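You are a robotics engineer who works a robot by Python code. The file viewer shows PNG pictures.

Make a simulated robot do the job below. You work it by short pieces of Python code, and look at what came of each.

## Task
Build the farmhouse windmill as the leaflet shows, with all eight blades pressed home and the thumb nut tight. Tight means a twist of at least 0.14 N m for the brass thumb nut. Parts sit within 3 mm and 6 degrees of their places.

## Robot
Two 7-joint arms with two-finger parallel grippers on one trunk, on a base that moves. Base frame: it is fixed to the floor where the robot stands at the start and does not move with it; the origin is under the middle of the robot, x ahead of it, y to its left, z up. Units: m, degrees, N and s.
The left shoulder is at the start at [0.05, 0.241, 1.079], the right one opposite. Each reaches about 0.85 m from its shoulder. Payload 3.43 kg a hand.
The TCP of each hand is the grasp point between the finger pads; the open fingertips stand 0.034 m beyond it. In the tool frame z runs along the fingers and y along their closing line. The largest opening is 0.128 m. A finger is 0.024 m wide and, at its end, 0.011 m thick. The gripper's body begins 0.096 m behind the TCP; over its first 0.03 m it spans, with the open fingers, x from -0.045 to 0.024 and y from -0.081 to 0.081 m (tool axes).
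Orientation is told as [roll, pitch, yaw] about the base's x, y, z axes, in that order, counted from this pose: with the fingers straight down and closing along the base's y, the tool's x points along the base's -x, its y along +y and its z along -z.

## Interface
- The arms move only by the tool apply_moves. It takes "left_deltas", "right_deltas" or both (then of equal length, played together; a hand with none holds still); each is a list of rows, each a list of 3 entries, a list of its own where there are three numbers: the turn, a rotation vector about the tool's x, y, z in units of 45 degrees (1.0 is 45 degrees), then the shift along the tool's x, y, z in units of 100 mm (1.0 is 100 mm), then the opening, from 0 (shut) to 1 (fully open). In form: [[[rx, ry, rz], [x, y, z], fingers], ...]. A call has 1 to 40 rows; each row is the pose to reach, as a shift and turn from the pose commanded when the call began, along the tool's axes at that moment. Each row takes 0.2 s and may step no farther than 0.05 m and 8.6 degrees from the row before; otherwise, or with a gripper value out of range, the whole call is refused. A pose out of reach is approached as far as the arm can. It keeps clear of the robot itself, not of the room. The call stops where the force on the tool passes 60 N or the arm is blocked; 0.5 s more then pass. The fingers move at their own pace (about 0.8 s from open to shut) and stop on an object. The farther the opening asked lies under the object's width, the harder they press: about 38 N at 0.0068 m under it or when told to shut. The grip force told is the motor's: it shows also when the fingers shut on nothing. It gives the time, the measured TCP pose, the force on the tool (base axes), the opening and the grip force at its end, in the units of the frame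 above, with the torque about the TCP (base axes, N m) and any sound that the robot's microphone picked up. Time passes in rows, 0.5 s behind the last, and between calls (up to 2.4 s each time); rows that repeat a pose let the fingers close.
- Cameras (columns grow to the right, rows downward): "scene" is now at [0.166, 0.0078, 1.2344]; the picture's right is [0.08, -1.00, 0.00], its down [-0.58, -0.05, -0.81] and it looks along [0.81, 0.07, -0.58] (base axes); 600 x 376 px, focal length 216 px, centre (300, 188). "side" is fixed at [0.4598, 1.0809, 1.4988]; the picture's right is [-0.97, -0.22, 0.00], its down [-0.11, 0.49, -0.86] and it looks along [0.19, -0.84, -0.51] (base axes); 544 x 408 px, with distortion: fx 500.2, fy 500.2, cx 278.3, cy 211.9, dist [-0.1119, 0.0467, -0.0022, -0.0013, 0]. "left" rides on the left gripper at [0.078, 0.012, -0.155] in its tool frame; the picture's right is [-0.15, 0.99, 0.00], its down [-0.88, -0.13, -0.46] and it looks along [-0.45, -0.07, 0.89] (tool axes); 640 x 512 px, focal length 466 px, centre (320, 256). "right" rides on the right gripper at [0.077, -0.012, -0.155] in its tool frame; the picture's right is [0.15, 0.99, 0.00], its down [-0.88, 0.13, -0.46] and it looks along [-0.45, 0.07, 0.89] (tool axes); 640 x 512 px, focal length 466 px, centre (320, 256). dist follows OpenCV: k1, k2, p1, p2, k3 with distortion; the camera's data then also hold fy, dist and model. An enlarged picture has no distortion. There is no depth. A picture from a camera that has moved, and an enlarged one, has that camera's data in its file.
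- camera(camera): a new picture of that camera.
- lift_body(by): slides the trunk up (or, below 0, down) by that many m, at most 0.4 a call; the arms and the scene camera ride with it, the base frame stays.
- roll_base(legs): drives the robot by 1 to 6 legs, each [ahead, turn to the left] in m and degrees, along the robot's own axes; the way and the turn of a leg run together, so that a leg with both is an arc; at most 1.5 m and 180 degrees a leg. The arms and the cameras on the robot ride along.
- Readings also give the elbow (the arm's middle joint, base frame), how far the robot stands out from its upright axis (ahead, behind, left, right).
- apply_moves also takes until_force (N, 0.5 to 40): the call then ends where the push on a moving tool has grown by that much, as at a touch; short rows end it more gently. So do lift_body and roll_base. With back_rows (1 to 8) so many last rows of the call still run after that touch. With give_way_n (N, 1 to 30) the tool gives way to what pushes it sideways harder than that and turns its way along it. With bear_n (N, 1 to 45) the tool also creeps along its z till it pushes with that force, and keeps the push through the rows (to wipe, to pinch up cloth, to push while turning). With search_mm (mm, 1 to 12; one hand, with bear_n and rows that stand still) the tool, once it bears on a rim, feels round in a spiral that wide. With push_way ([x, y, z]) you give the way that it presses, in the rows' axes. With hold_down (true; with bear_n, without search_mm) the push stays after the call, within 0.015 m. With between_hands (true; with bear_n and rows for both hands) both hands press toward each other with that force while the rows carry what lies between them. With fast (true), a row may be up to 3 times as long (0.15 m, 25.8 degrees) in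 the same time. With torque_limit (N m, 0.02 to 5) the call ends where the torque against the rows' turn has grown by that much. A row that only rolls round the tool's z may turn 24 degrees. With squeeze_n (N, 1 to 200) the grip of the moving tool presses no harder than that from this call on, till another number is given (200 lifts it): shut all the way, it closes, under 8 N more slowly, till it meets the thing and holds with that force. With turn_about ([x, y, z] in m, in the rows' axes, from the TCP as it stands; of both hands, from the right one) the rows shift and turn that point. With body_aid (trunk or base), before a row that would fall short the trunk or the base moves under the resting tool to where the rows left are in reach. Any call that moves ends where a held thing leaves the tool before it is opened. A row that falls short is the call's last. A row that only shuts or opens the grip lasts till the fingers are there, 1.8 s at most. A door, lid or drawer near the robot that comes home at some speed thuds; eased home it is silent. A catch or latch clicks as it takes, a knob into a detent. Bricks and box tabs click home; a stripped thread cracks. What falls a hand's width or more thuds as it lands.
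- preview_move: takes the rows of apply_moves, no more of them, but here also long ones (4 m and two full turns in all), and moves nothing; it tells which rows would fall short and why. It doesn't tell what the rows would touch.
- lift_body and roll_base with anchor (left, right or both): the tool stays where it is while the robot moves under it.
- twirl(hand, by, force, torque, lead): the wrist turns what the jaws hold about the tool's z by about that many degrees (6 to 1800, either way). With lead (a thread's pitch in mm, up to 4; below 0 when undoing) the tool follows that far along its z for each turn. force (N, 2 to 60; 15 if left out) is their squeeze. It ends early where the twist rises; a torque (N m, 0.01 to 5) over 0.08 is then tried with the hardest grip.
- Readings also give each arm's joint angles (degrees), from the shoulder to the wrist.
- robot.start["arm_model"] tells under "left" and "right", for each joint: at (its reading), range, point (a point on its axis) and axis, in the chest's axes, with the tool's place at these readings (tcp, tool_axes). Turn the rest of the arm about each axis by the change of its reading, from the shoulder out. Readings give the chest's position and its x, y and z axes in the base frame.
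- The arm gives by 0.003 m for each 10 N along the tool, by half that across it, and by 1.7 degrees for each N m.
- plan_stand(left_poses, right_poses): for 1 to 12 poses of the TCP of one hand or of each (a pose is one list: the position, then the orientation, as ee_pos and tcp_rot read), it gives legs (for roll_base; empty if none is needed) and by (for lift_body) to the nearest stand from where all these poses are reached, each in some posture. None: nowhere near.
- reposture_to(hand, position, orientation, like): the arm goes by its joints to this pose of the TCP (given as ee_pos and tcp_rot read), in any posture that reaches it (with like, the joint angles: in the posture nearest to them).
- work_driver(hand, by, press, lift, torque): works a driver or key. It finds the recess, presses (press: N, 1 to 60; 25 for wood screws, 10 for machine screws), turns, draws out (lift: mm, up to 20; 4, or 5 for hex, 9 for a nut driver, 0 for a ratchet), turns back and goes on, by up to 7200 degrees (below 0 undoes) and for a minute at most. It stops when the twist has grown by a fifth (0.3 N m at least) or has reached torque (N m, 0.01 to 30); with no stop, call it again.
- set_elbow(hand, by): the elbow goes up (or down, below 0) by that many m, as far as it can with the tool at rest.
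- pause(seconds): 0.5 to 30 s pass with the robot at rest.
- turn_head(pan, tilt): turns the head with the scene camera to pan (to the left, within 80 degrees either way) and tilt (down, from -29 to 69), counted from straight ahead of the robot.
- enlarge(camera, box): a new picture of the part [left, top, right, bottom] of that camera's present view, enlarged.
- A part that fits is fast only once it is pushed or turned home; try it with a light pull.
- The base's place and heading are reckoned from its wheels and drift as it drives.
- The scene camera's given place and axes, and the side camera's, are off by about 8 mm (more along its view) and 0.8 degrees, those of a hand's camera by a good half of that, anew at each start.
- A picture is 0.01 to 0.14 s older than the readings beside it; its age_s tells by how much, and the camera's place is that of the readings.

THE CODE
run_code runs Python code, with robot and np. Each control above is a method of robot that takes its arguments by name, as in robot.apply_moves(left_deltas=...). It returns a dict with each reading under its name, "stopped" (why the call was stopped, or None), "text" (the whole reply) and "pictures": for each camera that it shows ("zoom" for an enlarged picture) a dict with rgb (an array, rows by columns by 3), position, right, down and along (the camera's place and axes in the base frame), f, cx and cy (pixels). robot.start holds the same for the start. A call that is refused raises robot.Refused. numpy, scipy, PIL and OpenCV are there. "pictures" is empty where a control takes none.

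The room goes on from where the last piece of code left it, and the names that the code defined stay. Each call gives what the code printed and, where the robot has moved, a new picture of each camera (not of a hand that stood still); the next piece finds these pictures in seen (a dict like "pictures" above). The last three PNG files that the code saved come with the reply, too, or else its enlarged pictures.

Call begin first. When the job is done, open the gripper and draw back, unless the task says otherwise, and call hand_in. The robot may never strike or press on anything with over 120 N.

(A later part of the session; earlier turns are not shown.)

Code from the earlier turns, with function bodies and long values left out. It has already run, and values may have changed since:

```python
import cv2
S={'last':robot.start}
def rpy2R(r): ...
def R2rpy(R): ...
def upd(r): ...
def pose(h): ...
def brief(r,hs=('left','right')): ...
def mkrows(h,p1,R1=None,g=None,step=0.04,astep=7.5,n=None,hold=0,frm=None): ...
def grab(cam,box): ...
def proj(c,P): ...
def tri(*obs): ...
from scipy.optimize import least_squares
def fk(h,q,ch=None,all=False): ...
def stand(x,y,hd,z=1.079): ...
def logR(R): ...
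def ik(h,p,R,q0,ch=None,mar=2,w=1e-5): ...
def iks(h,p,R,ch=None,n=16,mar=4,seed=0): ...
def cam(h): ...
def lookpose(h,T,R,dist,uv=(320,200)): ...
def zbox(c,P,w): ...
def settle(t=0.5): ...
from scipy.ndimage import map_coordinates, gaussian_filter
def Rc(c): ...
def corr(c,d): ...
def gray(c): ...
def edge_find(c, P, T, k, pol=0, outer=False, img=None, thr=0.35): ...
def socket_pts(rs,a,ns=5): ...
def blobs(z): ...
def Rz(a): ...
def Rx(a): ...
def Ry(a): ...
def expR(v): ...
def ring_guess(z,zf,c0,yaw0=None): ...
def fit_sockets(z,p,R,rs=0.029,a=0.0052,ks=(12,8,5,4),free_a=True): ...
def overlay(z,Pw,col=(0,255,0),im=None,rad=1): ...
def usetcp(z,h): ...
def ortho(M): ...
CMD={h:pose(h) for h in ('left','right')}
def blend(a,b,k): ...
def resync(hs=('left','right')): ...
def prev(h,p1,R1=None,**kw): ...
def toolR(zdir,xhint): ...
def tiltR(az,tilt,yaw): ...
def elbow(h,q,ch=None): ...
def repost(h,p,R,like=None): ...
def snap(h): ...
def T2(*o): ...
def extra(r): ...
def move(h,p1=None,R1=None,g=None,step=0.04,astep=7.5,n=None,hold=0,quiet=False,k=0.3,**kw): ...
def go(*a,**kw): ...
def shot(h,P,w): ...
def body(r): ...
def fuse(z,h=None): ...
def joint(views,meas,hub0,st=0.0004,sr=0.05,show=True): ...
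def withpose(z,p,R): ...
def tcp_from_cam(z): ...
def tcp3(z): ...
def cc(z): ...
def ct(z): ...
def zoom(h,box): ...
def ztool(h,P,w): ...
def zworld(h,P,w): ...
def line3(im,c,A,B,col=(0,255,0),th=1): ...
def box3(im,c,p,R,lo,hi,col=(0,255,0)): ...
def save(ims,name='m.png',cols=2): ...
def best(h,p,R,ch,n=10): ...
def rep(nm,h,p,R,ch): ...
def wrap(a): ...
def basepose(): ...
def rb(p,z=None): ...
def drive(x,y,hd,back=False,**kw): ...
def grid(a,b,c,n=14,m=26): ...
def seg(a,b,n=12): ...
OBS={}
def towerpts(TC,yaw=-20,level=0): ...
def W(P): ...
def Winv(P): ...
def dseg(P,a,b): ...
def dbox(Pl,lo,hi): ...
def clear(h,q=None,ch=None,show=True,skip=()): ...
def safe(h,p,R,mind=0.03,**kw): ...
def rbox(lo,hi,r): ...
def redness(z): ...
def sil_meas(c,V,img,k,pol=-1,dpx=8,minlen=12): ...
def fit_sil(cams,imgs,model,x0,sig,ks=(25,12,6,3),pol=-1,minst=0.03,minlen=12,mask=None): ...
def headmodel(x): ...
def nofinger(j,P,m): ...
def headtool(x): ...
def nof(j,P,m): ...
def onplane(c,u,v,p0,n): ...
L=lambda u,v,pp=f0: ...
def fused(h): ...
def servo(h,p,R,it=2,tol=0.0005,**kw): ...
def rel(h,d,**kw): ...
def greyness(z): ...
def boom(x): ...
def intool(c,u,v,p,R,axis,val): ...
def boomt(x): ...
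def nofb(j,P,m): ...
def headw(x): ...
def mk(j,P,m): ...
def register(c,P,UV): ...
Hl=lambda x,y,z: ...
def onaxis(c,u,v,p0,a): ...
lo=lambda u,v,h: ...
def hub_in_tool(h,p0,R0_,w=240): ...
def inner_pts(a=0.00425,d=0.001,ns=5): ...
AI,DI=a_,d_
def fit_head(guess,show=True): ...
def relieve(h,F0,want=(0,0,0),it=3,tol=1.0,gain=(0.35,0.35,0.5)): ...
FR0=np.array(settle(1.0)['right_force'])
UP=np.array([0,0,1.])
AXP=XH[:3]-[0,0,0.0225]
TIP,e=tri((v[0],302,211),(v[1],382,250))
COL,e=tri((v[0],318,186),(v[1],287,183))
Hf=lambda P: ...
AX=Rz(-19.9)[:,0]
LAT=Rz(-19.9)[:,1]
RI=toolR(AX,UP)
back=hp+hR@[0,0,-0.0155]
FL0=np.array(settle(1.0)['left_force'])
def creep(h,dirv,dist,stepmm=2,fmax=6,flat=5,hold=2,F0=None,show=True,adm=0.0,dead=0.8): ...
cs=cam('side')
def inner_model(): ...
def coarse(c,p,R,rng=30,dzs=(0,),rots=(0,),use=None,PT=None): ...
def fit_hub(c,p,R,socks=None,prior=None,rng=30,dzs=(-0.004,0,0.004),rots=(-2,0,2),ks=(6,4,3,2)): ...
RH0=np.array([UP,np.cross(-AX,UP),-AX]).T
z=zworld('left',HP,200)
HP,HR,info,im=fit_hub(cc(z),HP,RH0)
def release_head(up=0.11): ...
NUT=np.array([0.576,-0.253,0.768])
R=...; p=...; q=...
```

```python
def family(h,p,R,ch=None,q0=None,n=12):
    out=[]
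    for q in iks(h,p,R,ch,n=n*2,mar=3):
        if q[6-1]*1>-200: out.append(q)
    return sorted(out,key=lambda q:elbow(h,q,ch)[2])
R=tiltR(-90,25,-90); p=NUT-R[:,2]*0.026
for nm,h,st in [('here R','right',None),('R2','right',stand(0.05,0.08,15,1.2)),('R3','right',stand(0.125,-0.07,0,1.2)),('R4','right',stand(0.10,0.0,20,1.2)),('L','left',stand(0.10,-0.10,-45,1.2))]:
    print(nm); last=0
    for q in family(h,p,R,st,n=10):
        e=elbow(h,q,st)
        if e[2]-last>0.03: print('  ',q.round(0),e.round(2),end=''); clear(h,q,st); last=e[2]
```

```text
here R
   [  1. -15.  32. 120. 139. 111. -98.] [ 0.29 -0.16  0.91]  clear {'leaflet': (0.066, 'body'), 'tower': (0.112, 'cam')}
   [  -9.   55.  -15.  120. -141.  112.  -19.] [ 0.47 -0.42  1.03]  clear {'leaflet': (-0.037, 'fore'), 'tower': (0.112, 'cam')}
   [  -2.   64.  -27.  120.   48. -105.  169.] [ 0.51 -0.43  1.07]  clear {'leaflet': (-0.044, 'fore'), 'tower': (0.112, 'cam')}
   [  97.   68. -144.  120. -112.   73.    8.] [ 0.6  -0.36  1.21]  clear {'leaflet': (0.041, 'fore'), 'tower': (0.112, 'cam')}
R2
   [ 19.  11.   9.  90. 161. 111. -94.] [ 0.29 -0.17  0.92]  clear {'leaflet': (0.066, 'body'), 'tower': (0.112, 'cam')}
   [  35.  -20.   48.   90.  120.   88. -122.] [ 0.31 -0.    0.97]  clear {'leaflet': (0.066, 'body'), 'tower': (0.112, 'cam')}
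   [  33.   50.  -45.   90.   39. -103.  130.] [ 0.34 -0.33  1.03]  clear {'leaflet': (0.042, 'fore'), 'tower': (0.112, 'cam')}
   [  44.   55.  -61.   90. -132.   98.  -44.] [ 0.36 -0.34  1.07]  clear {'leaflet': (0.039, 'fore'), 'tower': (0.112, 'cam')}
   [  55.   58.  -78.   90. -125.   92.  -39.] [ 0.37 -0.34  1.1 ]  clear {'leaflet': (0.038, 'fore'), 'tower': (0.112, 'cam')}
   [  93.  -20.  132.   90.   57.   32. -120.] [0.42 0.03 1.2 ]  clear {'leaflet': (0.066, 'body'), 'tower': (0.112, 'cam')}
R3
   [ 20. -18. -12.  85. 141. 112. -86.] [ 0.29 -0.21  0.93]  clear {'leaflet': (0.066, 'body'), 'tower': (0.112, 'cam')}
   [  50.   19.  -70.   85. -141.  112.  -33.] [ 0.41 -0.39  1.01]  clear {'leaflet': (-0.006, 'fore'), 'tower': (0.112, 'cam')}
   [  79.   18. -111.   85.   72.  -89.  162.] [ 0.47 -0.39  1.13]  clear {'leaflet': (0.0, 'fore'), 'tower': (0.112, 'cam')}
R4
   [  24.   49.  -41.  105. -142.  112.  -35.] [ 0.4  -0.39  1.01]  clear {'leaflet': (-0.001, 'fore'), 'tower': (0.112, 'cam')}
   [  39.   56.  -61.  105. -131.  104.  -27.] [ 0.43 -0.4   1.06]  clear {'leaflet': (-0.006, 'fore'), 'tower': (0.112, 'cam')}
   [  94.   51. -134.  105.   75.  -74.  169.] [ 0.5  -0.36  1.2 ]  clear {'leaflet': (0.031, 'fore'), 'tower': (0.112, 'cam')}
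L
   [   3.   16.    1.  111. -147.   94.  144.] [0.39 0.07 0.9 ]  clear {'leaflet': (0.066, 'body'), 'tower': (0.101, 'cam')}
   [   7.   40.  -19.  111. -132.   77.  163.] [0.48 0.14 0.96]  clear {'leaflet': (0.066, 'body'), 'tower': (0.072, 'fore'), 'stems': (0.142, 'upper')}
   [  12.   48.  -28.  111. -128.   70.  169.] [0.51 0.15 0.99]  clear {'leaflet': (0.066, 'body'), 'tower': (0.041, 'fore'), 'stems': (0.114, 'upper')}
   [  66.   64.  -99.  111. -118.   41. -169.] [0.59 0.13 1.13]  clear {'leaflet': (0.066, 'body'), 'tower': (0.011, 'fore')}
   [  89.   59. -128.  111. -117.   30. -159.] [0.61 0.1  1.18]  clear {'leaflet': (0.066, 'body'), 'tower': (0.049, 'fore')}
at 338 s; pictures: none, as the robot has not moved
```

```python
def worst(h,p,R,st,q0):
    q,e=ik(h,p,R,q0,st,w=1e-4)
    return (round(clear(h,q,st,show=False),3),round(e,4),q.round(0),elbow(h,q,st).round(2))
q0=np.array([90,55,-104,112,-96,77,-5.])
for st in [stand(0.124,-0.074,40.5,1.21),stand(-0.01,-0.19,40.5,1.21),stand(-0.03,-0.11,15,1.21)]:
    print(st[0])
    for az,tl in [(-120,30),(-90,30),(-60,30),(-45,30),(-45,38)]:
        R=tiltR(az,tl,az); p=NUT-R[:,2]*0.026; print('  ',az,tl,*worst('right',p,R,st,q0))
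```

```text
[ 0.124 -0.074  1.21 ]
   -120 30 0.038 0.0001 [  77.   72. -117.  106.  -97.   82.   18.] [ 0.59 -0.37  1.18]
   -90 30 0.028 0.0001 [  78.   69. -121.  117. -113.   85.    7.] [ 0.59 -0.36  1.17]
   -60 30 0.012 0.0003 [  77.   70. -127.  129. -134.   86.   -6.] [ 0.59 -0.37  1.17]
   -45 30 0.004 0.0004 [  76.   73. -131.  133. -146.   86.  -15.] [ 0.58 -0.38  1.17]
   -45 38 0.014 0.0003 [  76.   62. -137.  131. -145.   93.   -4.] [ 0.61 -0.33  1.16]
[-0.01 -0.19  1.21]
   -120 30 0.007 0.0004 [  76.   45. -109.   62.  -86.   90.   -1.] [ 0.49 -0.35  1.15]
   -90 30 0.018 0.0002 [  79.   46. -115.   79.  -99.   86.  -13.] [ 0.49 -0.36  1.16]
   -60 30 0.025 0.0001 [  83.   51. -121.   96. -114.   81.  -24.] [ 0.49 -0.38  1.17]
   -45 30 0.019 0.0001 [  85.   54. -125.  103. -123.   78.  -31.] [ 0.49 -0.4   1.18]
   -45 38 0.027 0.0001 [  84.   47. -128.  102. -125.   83.  -24.] [ 0.49 -0.36  1.17]
[-0.03 -0.11  1.21]
   -120 30 0.065 0.0124 [  72.    2. -105.   11.  -95.   91.  -33.] [ 0.36 -0.25  1.11]
   -90 30 0.06 0.0009 [  77.   14. -113.   46. -101.   86.  -37.] [ 0.38 -0.31  1.13]
   -60 30 0.034 0.0004 [  82.   23. -120.   72. -112.   76.  -45.] [ 0.39 -0.36  1.16]
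   -45 30 0.019 0.0003 [  84.   28. -123.   82. -119.   70.  -51.] [ 0.38 -0.38  1.17]
   -45 38 0.027 0.0002 [  84.   23. -127.   82. -124.   75.  -43.] [ 0.39 -0.36  1.17]
at 338 s; pictures: none, as the robot has not moved
```

```python
go('left',[0.42,0.30,1.03],toolR([0.7,-0.1,-0.7],[0.7,0,0.7]),step=0.03)
safe('right',[0.63,-0.10,1.18],rpy2R([0,0,-70]),g=0.4,mind=0.0)
safe('right',[0.63,-0.18,1.10],rpy2R([0,0,-115]))
print(S['last']['right_elbow'])
VN=[]
for R,d,uv in [(tiltR(-120,10,-120),0.36,(320,180)),(tiltR(-120,28,-120),0.30,(320,190))]:
    p=lookpose('right',NUT,R,d,uv); print(p)
    safe('right',p,R,step=0.03); settle(); VN.append(zworld('right',NUT,107)); print(S['last']['right_elbow']); clear('right')
upd(robot.turn_head(pan=-55,tilt=35))
cs=cam('side'); zs=grab('side',zbox(cs,NUT,91))
save([z['rgb'] for z in VN]+[cv2.resize(zs['rgb'],(640,512))])
```

```text
[0.5389, -0.4456, 1.2266]
[ 0.6037 -0.1952  0.947 ]
[0.5409, -0.4437, 1.2119]
  clear {'leaflet': (0.095, 'body'), 'tower': (0.121, 'cam')}
[ 0.6122 -0.1844  0.872 ]
  clear {'leaflet': (0.096, 'fore'), 'tower': (0.039, 'cam')}
[0.6035, -0.3541, 1.2051]
  clear {'leaflet': (0.096, 'fore'), 'tower': (0.039, 'cam')}
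at 349 s; pictures: scene, right, left, side, m.png
```

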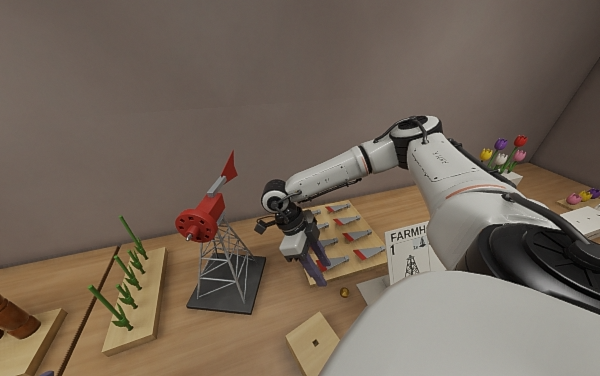

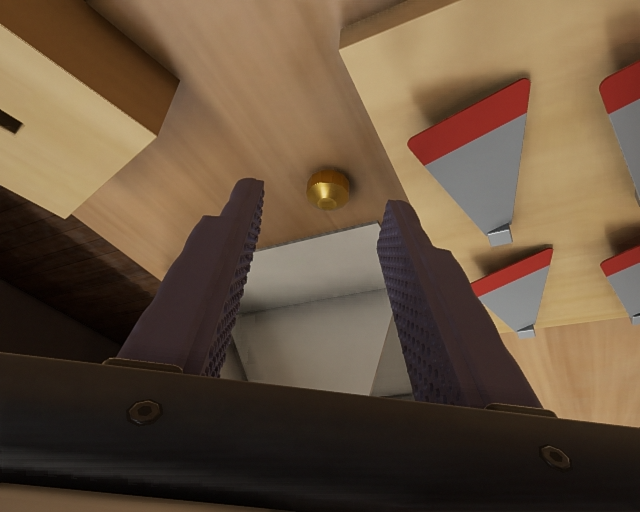

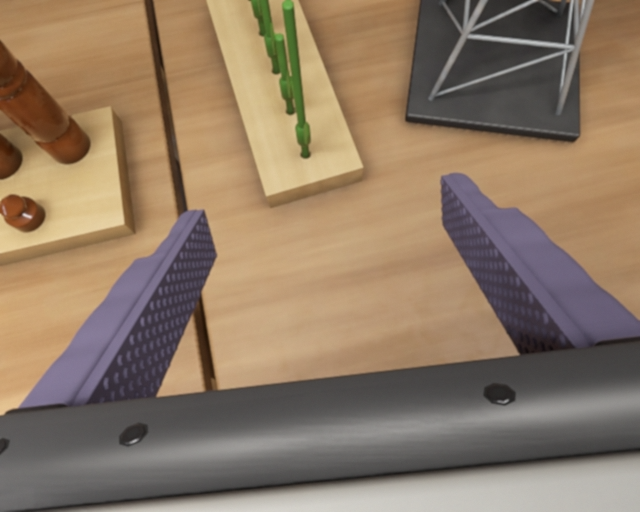

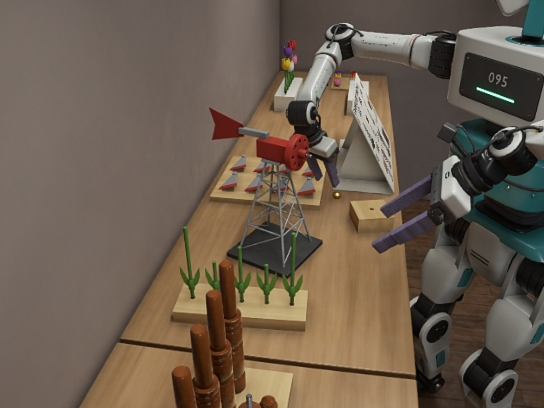

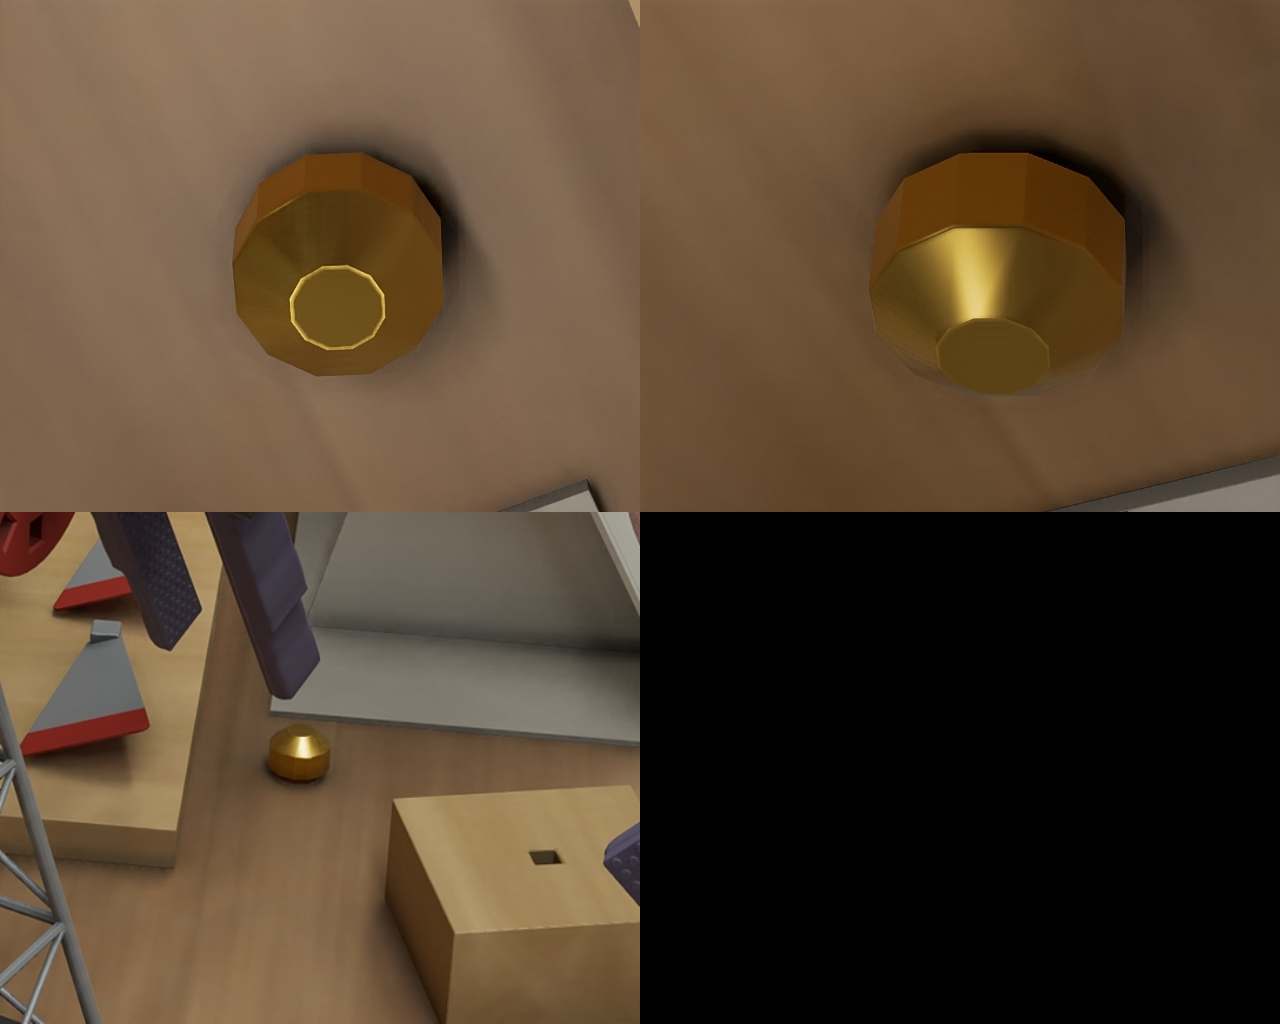

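```python
v=[cc(z) for z in VN]
top,e=tri((v[0],338,307),(v[1],353,356)); print('top',top,e)
for nm,o in [('up1',[(304,193),(314,228)]),('up2',[(361,191),(384,227)]),('lo1',[(306,155),(321,154)]),('lo2',[(362,153),(389,153)])]:
    p,e=tri(*[(v[i],*o[i]) for i in range(2)]); d=p-top; print(nm,p,e,np.hypot(*d[:2]),np.degrees(np.arctan2(d[1],d[0])))
def goldness(z):
    im=z['rgb'].astype(float); return gaussian_filter(np.log((im[...,0]+8)/(im[...,2]+8)),0.8)
def ngon(r,z,ph,n=12): a=np.radians(ph+np.arange(n)*360/n); return np.c_[r*np.cos(a),r*np.sin(a),np.full(n,z)]
def nutm(x): return np.vstack([ngon(x[4],0,x[3]),ngon(x[4],x[5],x[3]),ngon(0.006,0.020,x[3])])+x[:3]
x,sd,ims=fit_sil(v,[goldness(z) for z in VN],nutm,[top[0],top[1],0.760,np.degrees(np.arctan2(d[1],d[0])),0.014,0.011],[.003,.003,.003,10,.002,.003],ks=(14,8,4),minlen=10); print(x,sd); XN=x
save(ims)
```

```text
top [ 0.5791 -0.2539  0.7816] [0.0005 0.0005]
up1 [ 0.5797 -0.2408  0.7758] [0.0005 0.0005] 0.013100709001395656 87.49735600173769
up2 [ 0.5863 -0.2431  0.7755] [0.0006 0.0006] 0.012891719577800676 56.46793124976382
lo1 [ 0.5798 -0.2407  0.7655] [0.0005 0.0005] 0.013186935933270413 87.2635137576766
lo2 [ 0.5863 -0.243   0.7653] [0.0005 0.0005] 0.01303303242633743 56.52120983217671
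fit n=117 inl=93 med=0.40
[ 0.5773 -0.2576  0.7581 57.284   0.0139  0.0095] [0.0001 0.0001 0.0002 0.4988 0.     0.0002]
at 349 s; pictures: m.png
```

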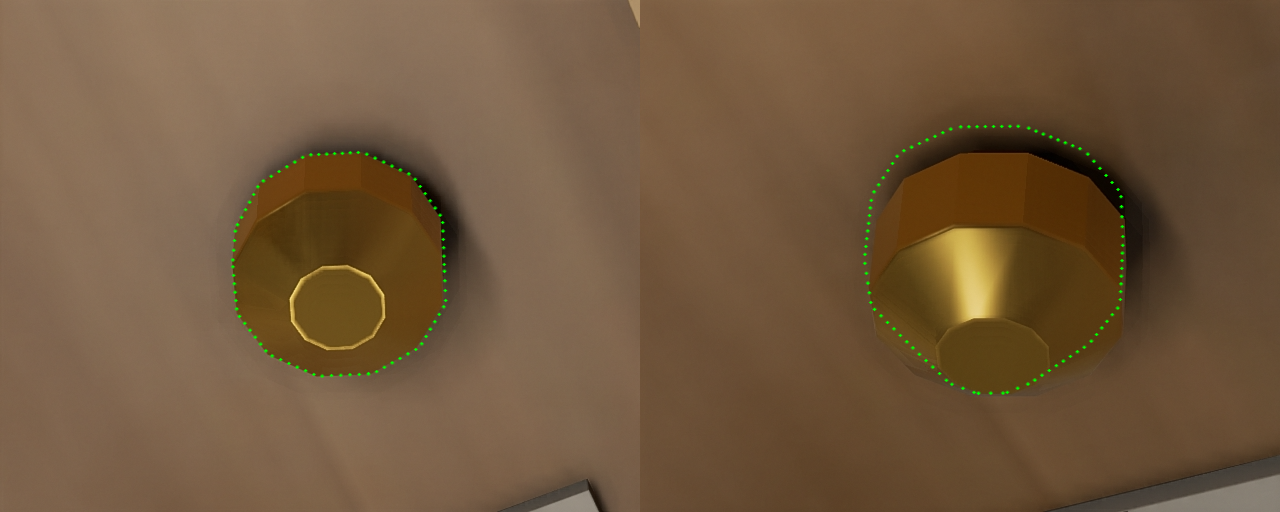

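```python
NUT=np.array([0.5787,-0.2545,0.769])
Rn=tiltR(-138,26,-138)
# nut's middle in the tool frame: near the low corner of the pads
gN=np.array([0.004,0,0.0285]); print('low corner z',min((NUT+Rn@(np.array([sx*0.012,0,0.034])-gN))[2] for sx in (-1,1)), Rn[:,0])
pn=NUT-Rn@gN
q,e=ik('right',pn,Rn,S['last']['right_joint angles'],w=1e-4); print(q.round(0),e,elbow('right',q)); clear('right',q)
safe('right',pn-Rn[:,2]*0.05+[0,0,0.02],Rn,g=0.3,step=0.02,hold=2); settle(); clear('right'); print(S['last']['right_elbow'])
z=zworld('right',NUT,130); VN.append(z); save([z['rgb']],cols=1)
```

```text
low corner z 0.7605496635710419 [ 0.6679  0.6014 -0.4384]
[  82.   78. -121.  105.  -90.   77.   25.] 7.090040528272915e-05 [ 0.5736 -0.4015  1.1905]
  clear {'leaflet': (0.038, 'fore'), 'tower': (0.111, 'cam')}
  clear {'leaflet': (0.07, 'fore'), 'tower': (0.106, 'cam')}
[0.5668, -0.4127, 1.2054]
at 351 s; pictures: scene, right, side, m.png
```

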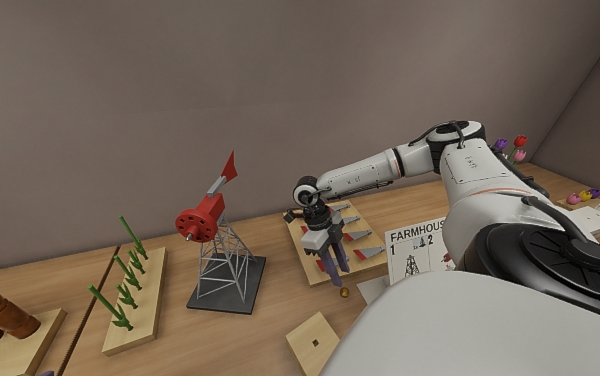

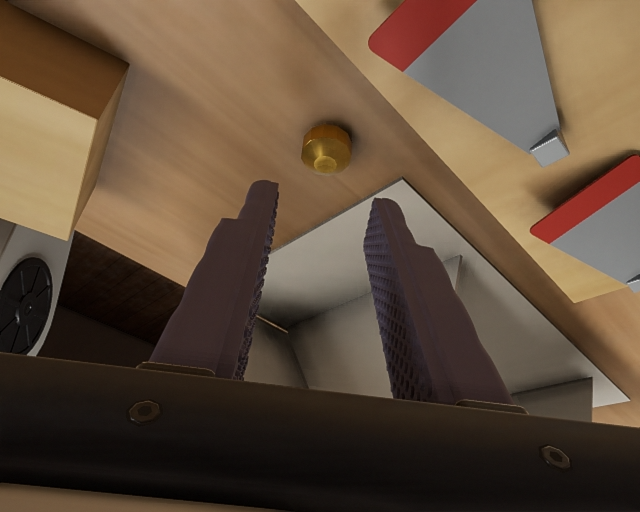

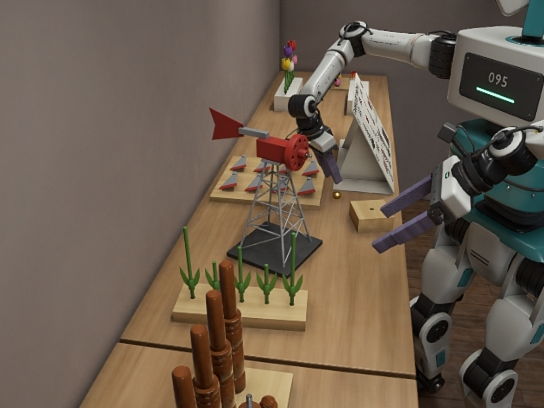

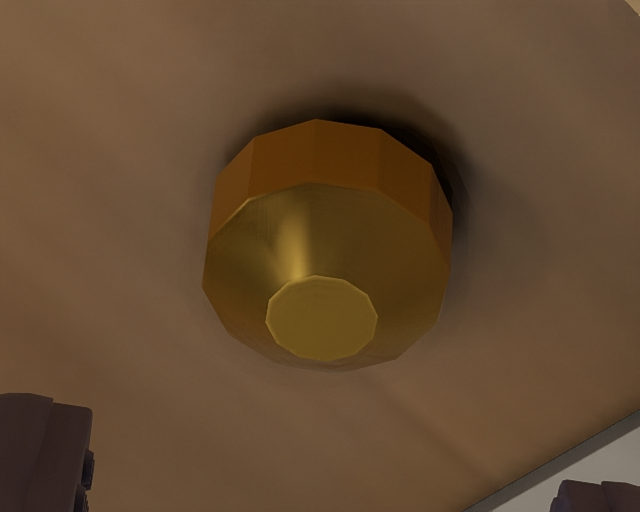

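```python
v=[cc(z) for z in VN]
top,e=tri((v[0],338,307),(v[1],353,356),(v[2],322,318)); print('top',top,e)
print(tri((v[0],362,153),(v[1],389,153),(v[2],254,137)),tri((v[0],361,191),(v[1],384,227),(v[2],248,198)))
r=upd(robot.set_elbow(hand='right',by=0.04)); print(r['right_elbow']); extra(r); settle()
NUT=np.r_[top[:2],0.7705]; pn=NUT-Rn@gN
m=servo('right',pn-Rn[:,2]*0.022+[0,0,0.003],Rn,step=0.012); clear('right')
r=rel('right',pn-m[0],step=0.006,until_force=4); clear('right')
```

```text
top [ 0.579  -0.2546  0.7803] [0.0006 0.0006 0.0006]
(array([ 0.5877, -0.2368,  0.774 ]), array([0.0019, 0.0024, 0.0024])) (array([ 0.5876, -0.2371,  0.7835]), array([0.0019, 0.0023, 0.0024]))
[0.5764, -0.3984, 1.2313]
  servo err mm [-0.9  1.1  0. ] deg [ 0.41 -0.03  0.06]
  clear {'leaflet': (0.059, 'fore'), 'tower': (0.107, 'cam')}
t=358.9 stopped=None
 right p=[0.585, -0.2492, 0.7981] rpy=[-0.2, -25.7, -137.8] F=[0.1, -0.6, -0.2] M=[0.0, 0.01, -0.01] w=0.0389 g=0.1 q=[86.1, 77.9, -125.2, 105.9, -90.0, 75.8, 24.9]
  err mm [-0.6 -0.2  0.5] deg 0.2 elbow [0.5741, -0.3996, 1.1982]
  clear {'leaflet': (0.04, 'fore'), 'tower': (0.114, 'cam')}
at 359 s; pictures: scene, right, side
```

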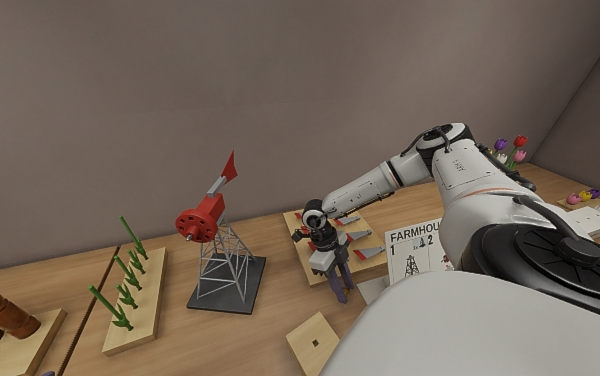

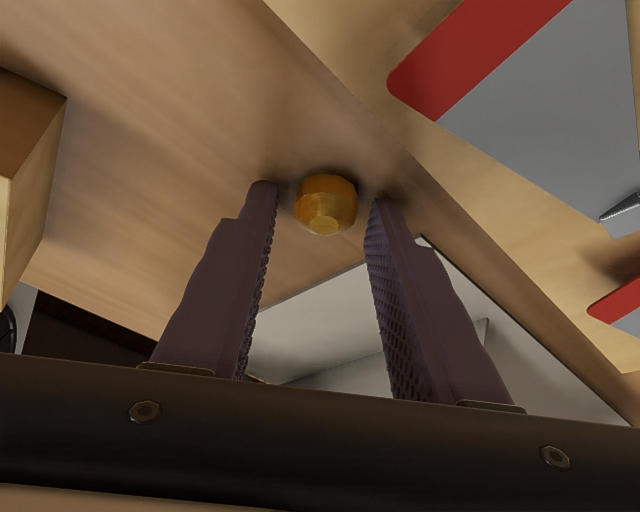

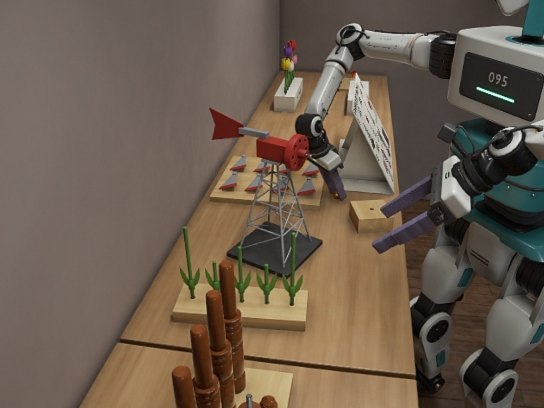

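```python
F0=np.array(settle(1.0)['right_force'])
lg=creep('right',[0,0,-1],0.006,1,fmax=2.0,F0=F0)
p,R=fused('right'); print('low corner',(p+R@[0.012,0,0.034]))
r=rel('right',[0,0,0.0022],hold=2,quiet=True); settle(); pN,RN=fused('right'); print('low corner',(pN+RN@[0.012,0,0.034]))
r=move('right',g=0,hold=5,k=0)
z0=ztool('right',gN,130)
r=rel('right',[0,0,0.03],step=0.008); settle()
z1=ztool('right',gN,130); p,R=fused('right'); cs=cam('side'); zs=grab('side',zbox(cs,p+R@gN,91))
save([z0['rgb'],z1['rgb'],cv2.resize(zs['rgb'],(640,512))])
```

```text
cmd 1.0 moved 1.6 axial 0.8 lat [-0.5  0.7  0. ] M [0.0, 0.01, 0.01]
  cmd 2.0 moved 2.4 axial 0.8 lat [ 0.4 -0.2  0. ] M [0.0, -0.03, 0.03]
  cmd 3.0 moved 4.0 axial 1.8 lat [1. 0. 0.] M [-0.03, -0.02, -0.01]
  cmd 4.0 moved 4.1 axial 5.8 lat [1.4 0.6 0. ] M [0.0, 0.0, -0.02]
low corner [ 0.5823 -0.2502  0.7603]
low corner [ 0.5811 -0.2519  0.7599]
t=365.7 stopped=None
 right p=[0.5839, -0.2492, 0.7962] rpy=[-0.2, -25.7, -137.9] F=[0.4, -0.1, 0.7] M=[0.03, 0.02, 0.02] w=0.0256 g=37.7 q=[85.7, 77.6, -125.3, 105.9, -90.2, 75.3, 25.3]
  err mm [-1.7 -0.2  0.4] deg 0.2 elbow [0.5757, -0.4005, 1.1968]
t=367.0 stopped=None
 right p=[0.5842, -0.2486, 0.8289] rpy=[-0.2, -25.7, -137.9] F=[-0.5, 0.8, -1.8] M=[0.0, -0.01, -0.03] w=0.0256 g=37.7 q=[89.1, 81.5, -122.6, 109.7, -90.0, 81.5, 25.6]
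  err mm [-1.4  0.4  3.1] deg 0.2 elbow [0.5615, -0.4153, 1.1993]
at 367 s; pictures: scene, right, side, m.png
```

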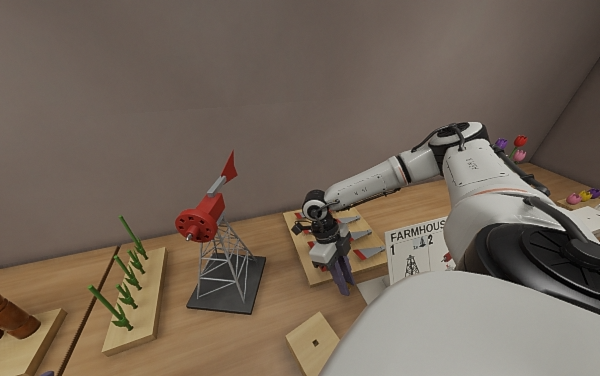

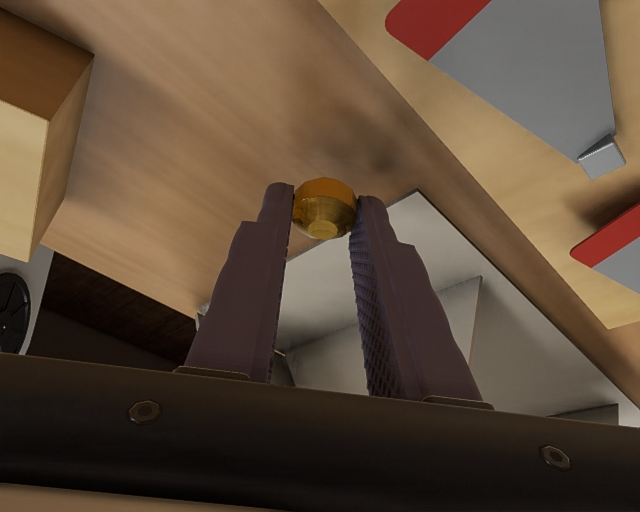

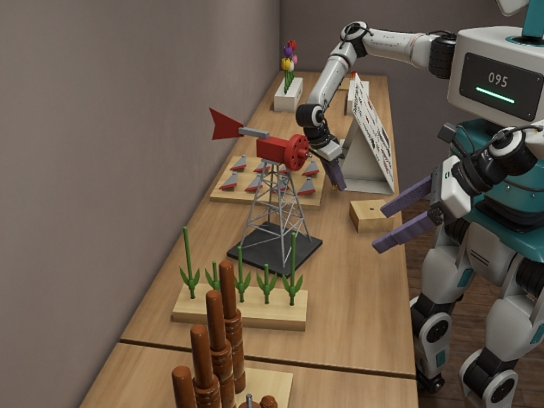

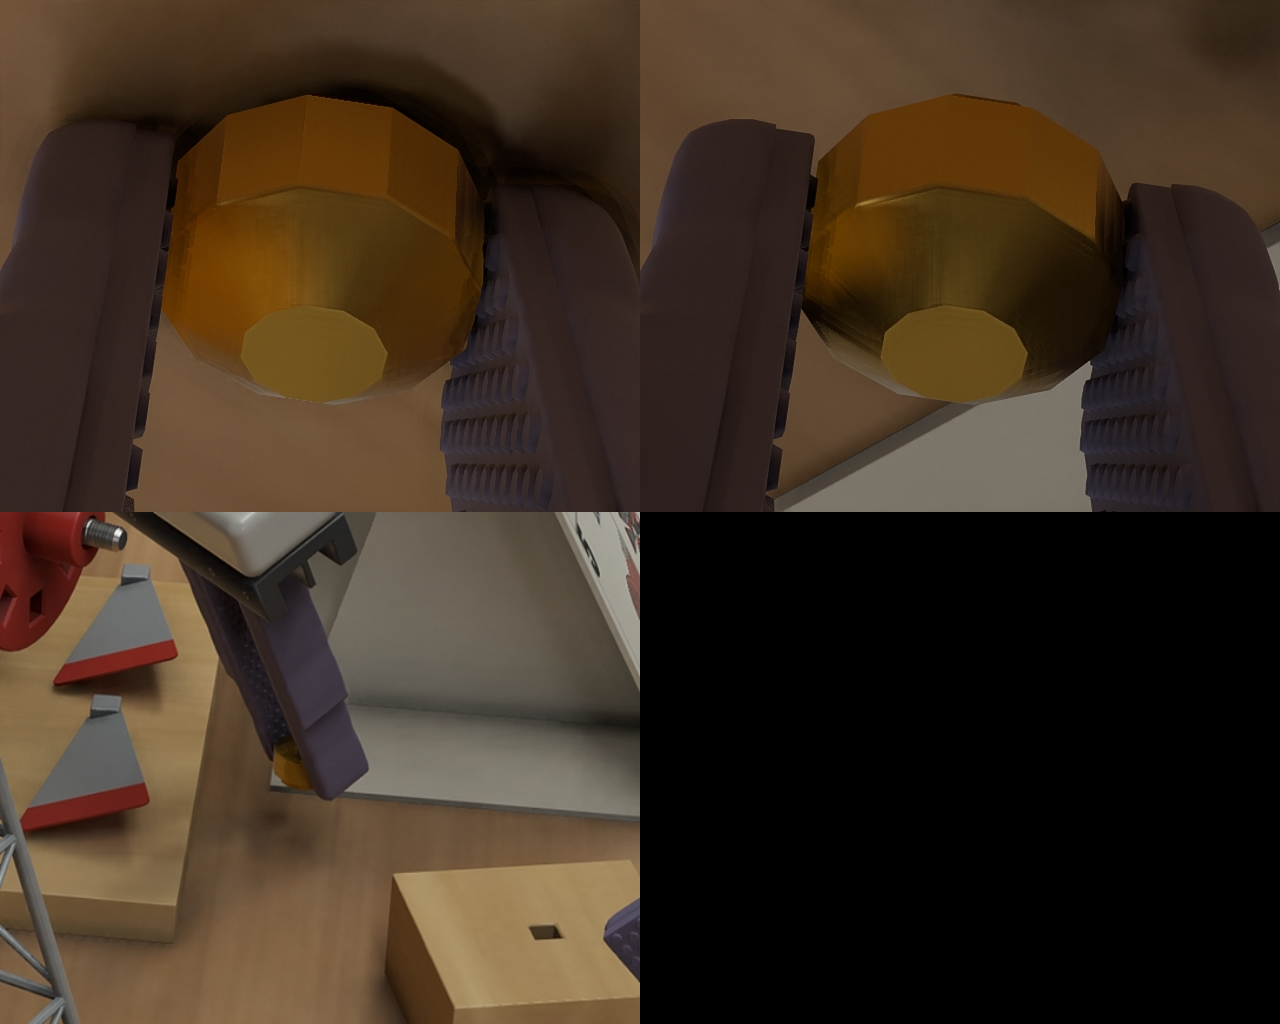

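```python
safe('right',[0.60,-0.19,0.97],tiltR(-130,10,-130),step=0.025)
safe('right',[0.52,-0.08,1.0],rpy2R([0,0,-90]),step=0.03)
safe('right',[0.47,0.06,0.97],rpy2R([0,0,-20]),step=0.03)
Rd=Rz(188)@RN; SP=np.array([0.46,0.13,0.7705]); off=Rz(188)@(pN-np.r_[NUT[:2],0.7705]); pd=SP+off; print(pd,R2rpy(Rd))
safe('right',pd+[0,0,0.07],Rd,step=0.03); brief(S['last'],('right',))
m=servo('right',pd+[0,0,0.008],Rd,step=0.015)
F0=np.array(settle(1.0)['right_force'])
lg=creep('right',[0,0,-1],0.013,1.3,fmax=2.0,F0=F0)
z1=ztool('right',gN,130); save([z0['rgb'],z1['rgb']])
```

```text
[0.4558 0.1242 0.7957] [ -0.1257 -25.6708  50.0735]
t=376.0 stopped=None
 right p=[0.4551, 0.1256, 0.8648] rpy=[0.0, -25.7, 50.0] F=[-1.1, 0.8, -0.3] M=[-0.05, -0.01, 0.04] w=0.0256 g=37.5 q=[91.7, 21.3, -121.9, 126.1, -135.4, 70.5, -70.7]
  servo err mm [-0.3  0.5  0.5] deg [0.05 0.07 0.05]
  cmd 1.3 moved 1.1 axial -1.1 lat [-0.5 -0.6  0. ] M [-0.02, 0.03, -0.04]
  cmd 2.6 moved 1.3 axial -0.4 lat [0.7 0.6 0. ] M [-0.02, 0.01, -0.01]
  cmd 3.9 moved 3.1 axial -0.8 lat [ 0.3 -0.3  0. ] M [-0.04, 0.0, 0.03]
  cmd 5.2 moved 5.8 axial -1.0 lat [ 0.4 -0.6  0. ] M [0.0, 0.01, -0.01]
  cmd 6.5 moved 6.0 axial -0.3 lat [ 0.9 -1.8  0. ] M [0.01, 0.01, 0.0]
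  cmd 7.8 moved 8.4 axial 1.2 lat [-0.1 -0.6  0. ] M [-0.02, -0.03, -0.02]
  cmd 9.1 moved 8.4 axial 6.5 lat [ 1.2 -3.3  0. ] M [-0.06, -0.01, -0.04]
at 386 s; pictures: scene, right, side, m.png
```

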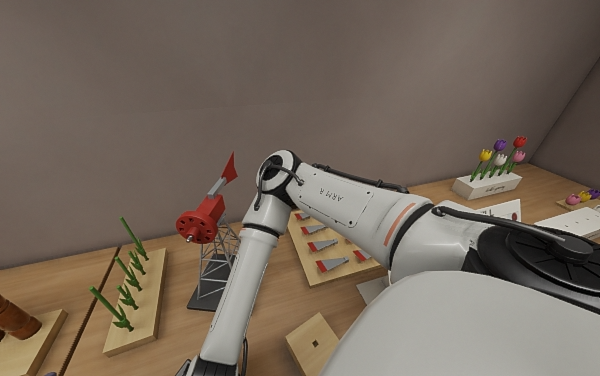

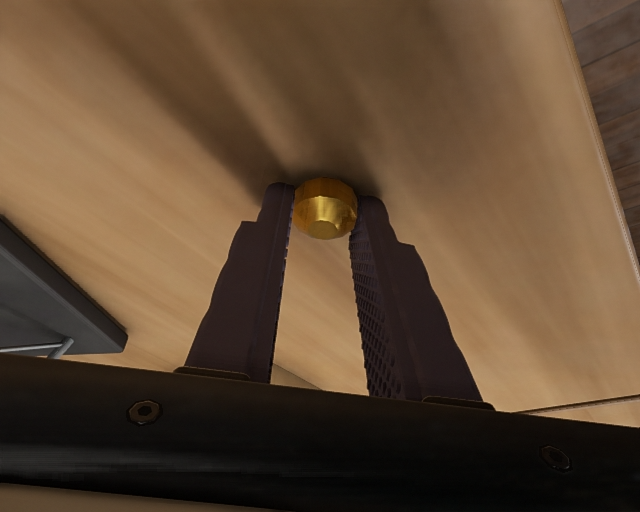

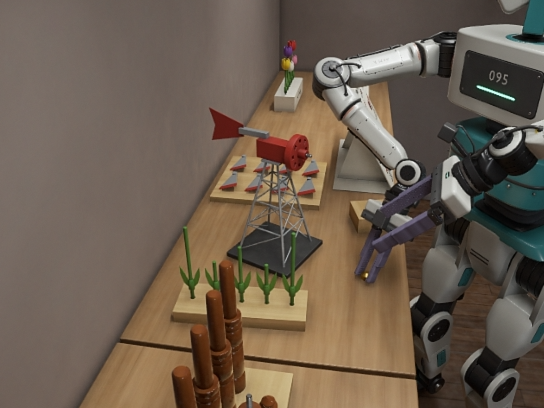

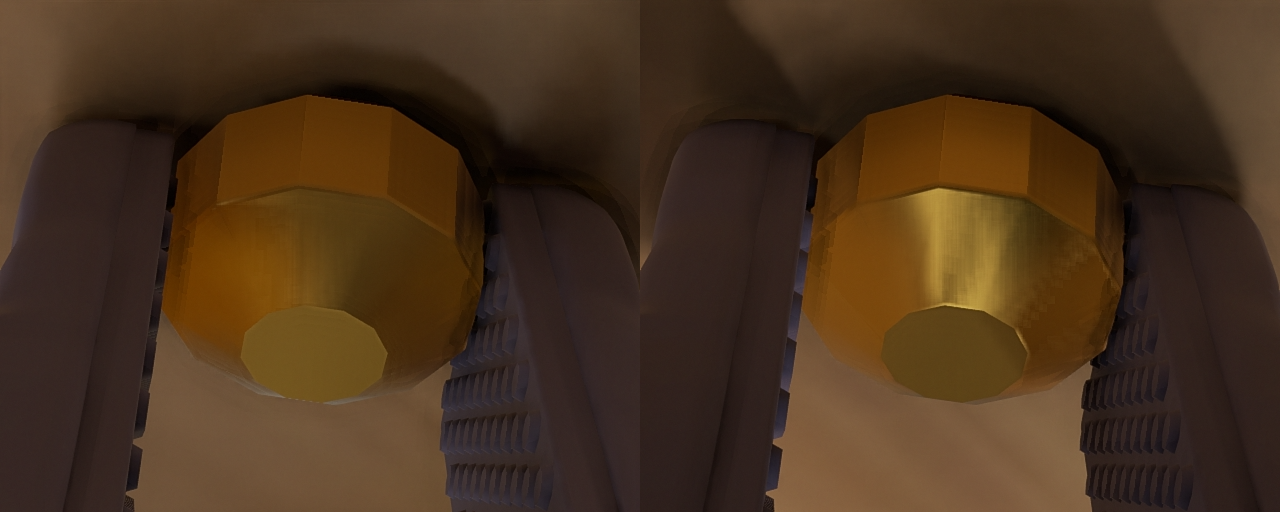

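```python
r=rel('right',[0,-0.0005,0.0015],hold=2,quiet=True)
r=move('right',g=0.35,hold=4,k=0,quiet=True)
r=rel('right',[0,0,0.06],step=0.012,quiet=True); clear('right')
safe('right',[0.48,0.05,1.05],rpy2R([0,0,10]),step=0.03)
safe('right',[0.55,-0.05,1.18],rpy2R([0,0,-20]),step=0.03)
safe('right',[0.66,-0.04,1.18],rpy2R([0,0,-20]),step=0.03,mind=0.0)
upd(robot.turn_head(pan=-20,tilt=35))
q=np.array(S['last']['left_joint angles']); print(q)
Rl=rpy2R([0,0,50]); tp=np.array([0.44,0.17,0.92])
for t in np.linspace(0,1,6):
    p_,R_=blend(CMD['left'],(tp,Rl),t); q,e=ik('left',p_,R_,q,w=1e-4); print(q.round(0),round(e,4),elbow('left',q).round(2),round(clear('left',q,show=False),3))
prev('left',tp,Rl)
```

```text
clear {'tower': (0.117, 'body')}
[ 133.4   40.5 -146.2  127.6   48.4  -15.5 -106.7]
[ 133.   42. -145.  128.   51.  -17. -110.] 0.0001 [0.02 0.42 1.37] 0.287
[ 127.   38. -140.  122.   89.  -17. -170.] 0.0043 [0.05 0.42 1.35] 0.259
[ 129.   24. -145.  123.   75.  -12. -170.] 0.0315 [0.11 0.38 1.38] 0.222
[ 129.   12. -145.  123.   61.  -13. -170.] 0.0554 [0.16 0.34 1.4 ] 0.196
[ 133.   -5. -145.  123.   52.  -14. -170.] 0.0762 [0.21 0.27 1.42] 0.161
[ 143.  -21. -145.  123.   40.   -7. -170.] 0.0866 [0.23 0.17 1.43] 0.147
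left hand would fall short: row 4, 5, 6, 7, 8, 9, 10, 11, 12, 13, 14, 15, 16, 17, 18 (row 4: joint 7 at its end (1 is at the shoulder); short by 0.004 m and 4.0 degrees; another posture of the arm reaches the last pose; with body_aid the robot looks for a place from which the rows are in reach)
at 397 s; pictures: scene, right, side
```

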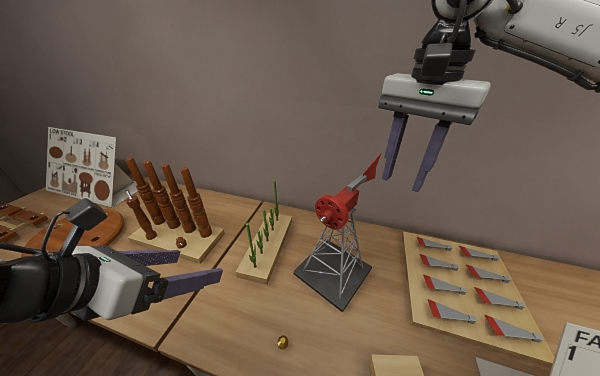

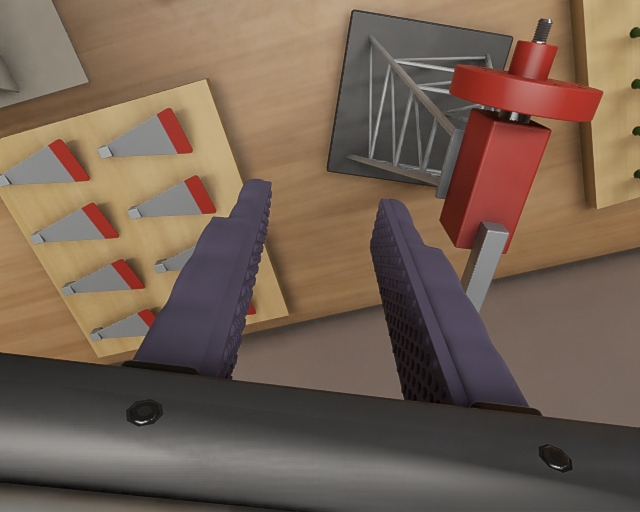

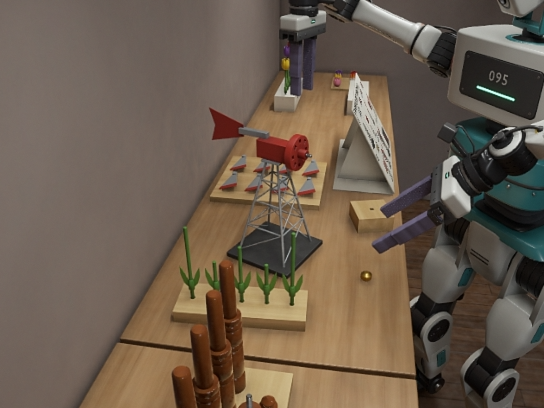

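```python
def jpath(h,q1,n=12,show=True,q0=None):
    q0=np.array(S['last'][h+'_joint angles']) if q0 is None else q0; m=9
    for t in np.linspace(0,1,n):
        q=q0+(np.array(q1)-q0)*t; p,R=fk(h,q); tips=p+R[:,2]*0.034
        df=min(np.linalg.norm(W(P)-tips,axis=1).min() for P in OBS.values())-0.07; d=min(clear(h,q,show=False),df,tips[2]-0.86); m=min(m,d)
        if show: print('   ',p.round(2),round(d,3))
    return m
tp=np.array([0.40,0.22,1.0]); q1,e=ik('left',tp,Rl,[110,25,-115,100,-72,72,-110]); print(q1.round(0),e)
d=jpath('left',q1,7); assert d>0.05
r=repost('left',tp,Rl,like=q1); settle(); resync(('left',))
safe('left',lookpose('left',SP,Rl,0.25,(320,220)),Rl,g=0.35,step=0.03); settle()
z=zworld('left',SP,120); save([z['rgb']],cols=1)
```

```text
[ 114.   19. -113.  106.  -71.   70.  -91.] 1.0673068063544209e-06
    [0.42 0.3  1.03] 0.118
    [0.45 0.23 1.06] 0.109
    [0.45 0.16 1.08] 0.081
    [0.42 0.12 1.06] 0.112
    [0.39 0.13 1.03] 0.145
    [0.38 0.16 1.01] 0.114
    [0.4  0.22 1.  ] 0.106
t=400.9 stopped=None
 left p=[0.3999, 0.2197, 1.001] rpy=[0.1, 0.1, 50.0] F=[0.0, -0.3, 0.5] M=[0.01, -0.04, 0.03] w=0.1023 g=0.0 q=[112.4, 19.2, -111.2, 105.8, -72.2, 72.2, -90.4]
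at 404 s; pictures: scene, left, side, m.png
```

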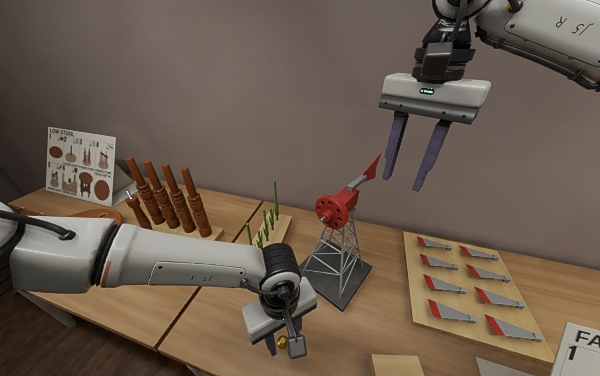

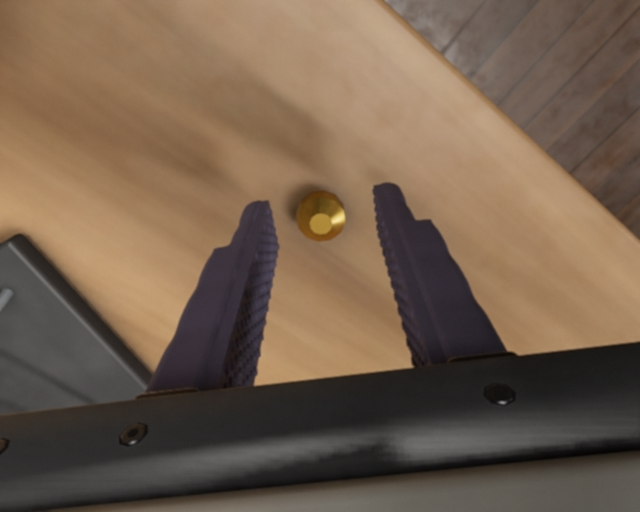

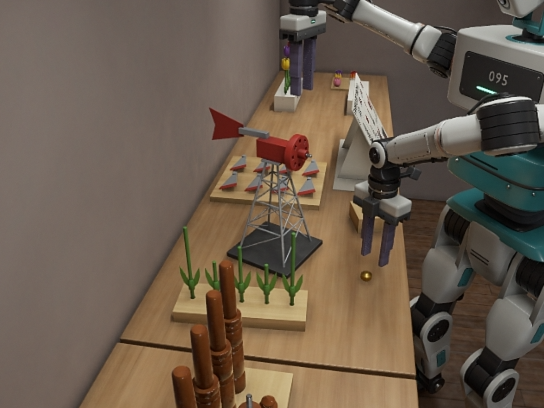

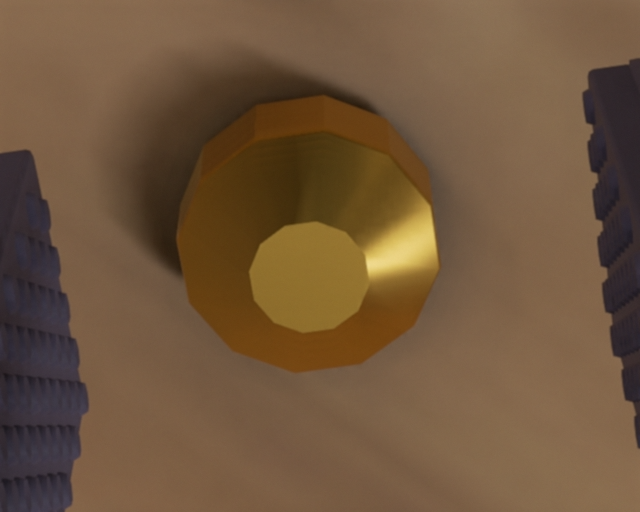

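```python
VN2=[z]
R2=rpy2R([0,0,140]); safe('left',lookpose('left',SP,R2,0.25,(320,220)),R2,step=0.03); settle(); VN2.append(zworld('left',SP,120))
R2=rpy2R([0,0,215]); safe('left',lookpose('left',SP,R2,0.25,(320,220)),R2,step=0.03); settle(); VN2.append(zworld('left',SP,120))
save([a['rgb'] for a in VN2])
```

```text
clear {'tower': (0.057, 'cam'), 'stems': (0.146, 'body')}
at 410 s; pictures: scene, left, side, m.png
```

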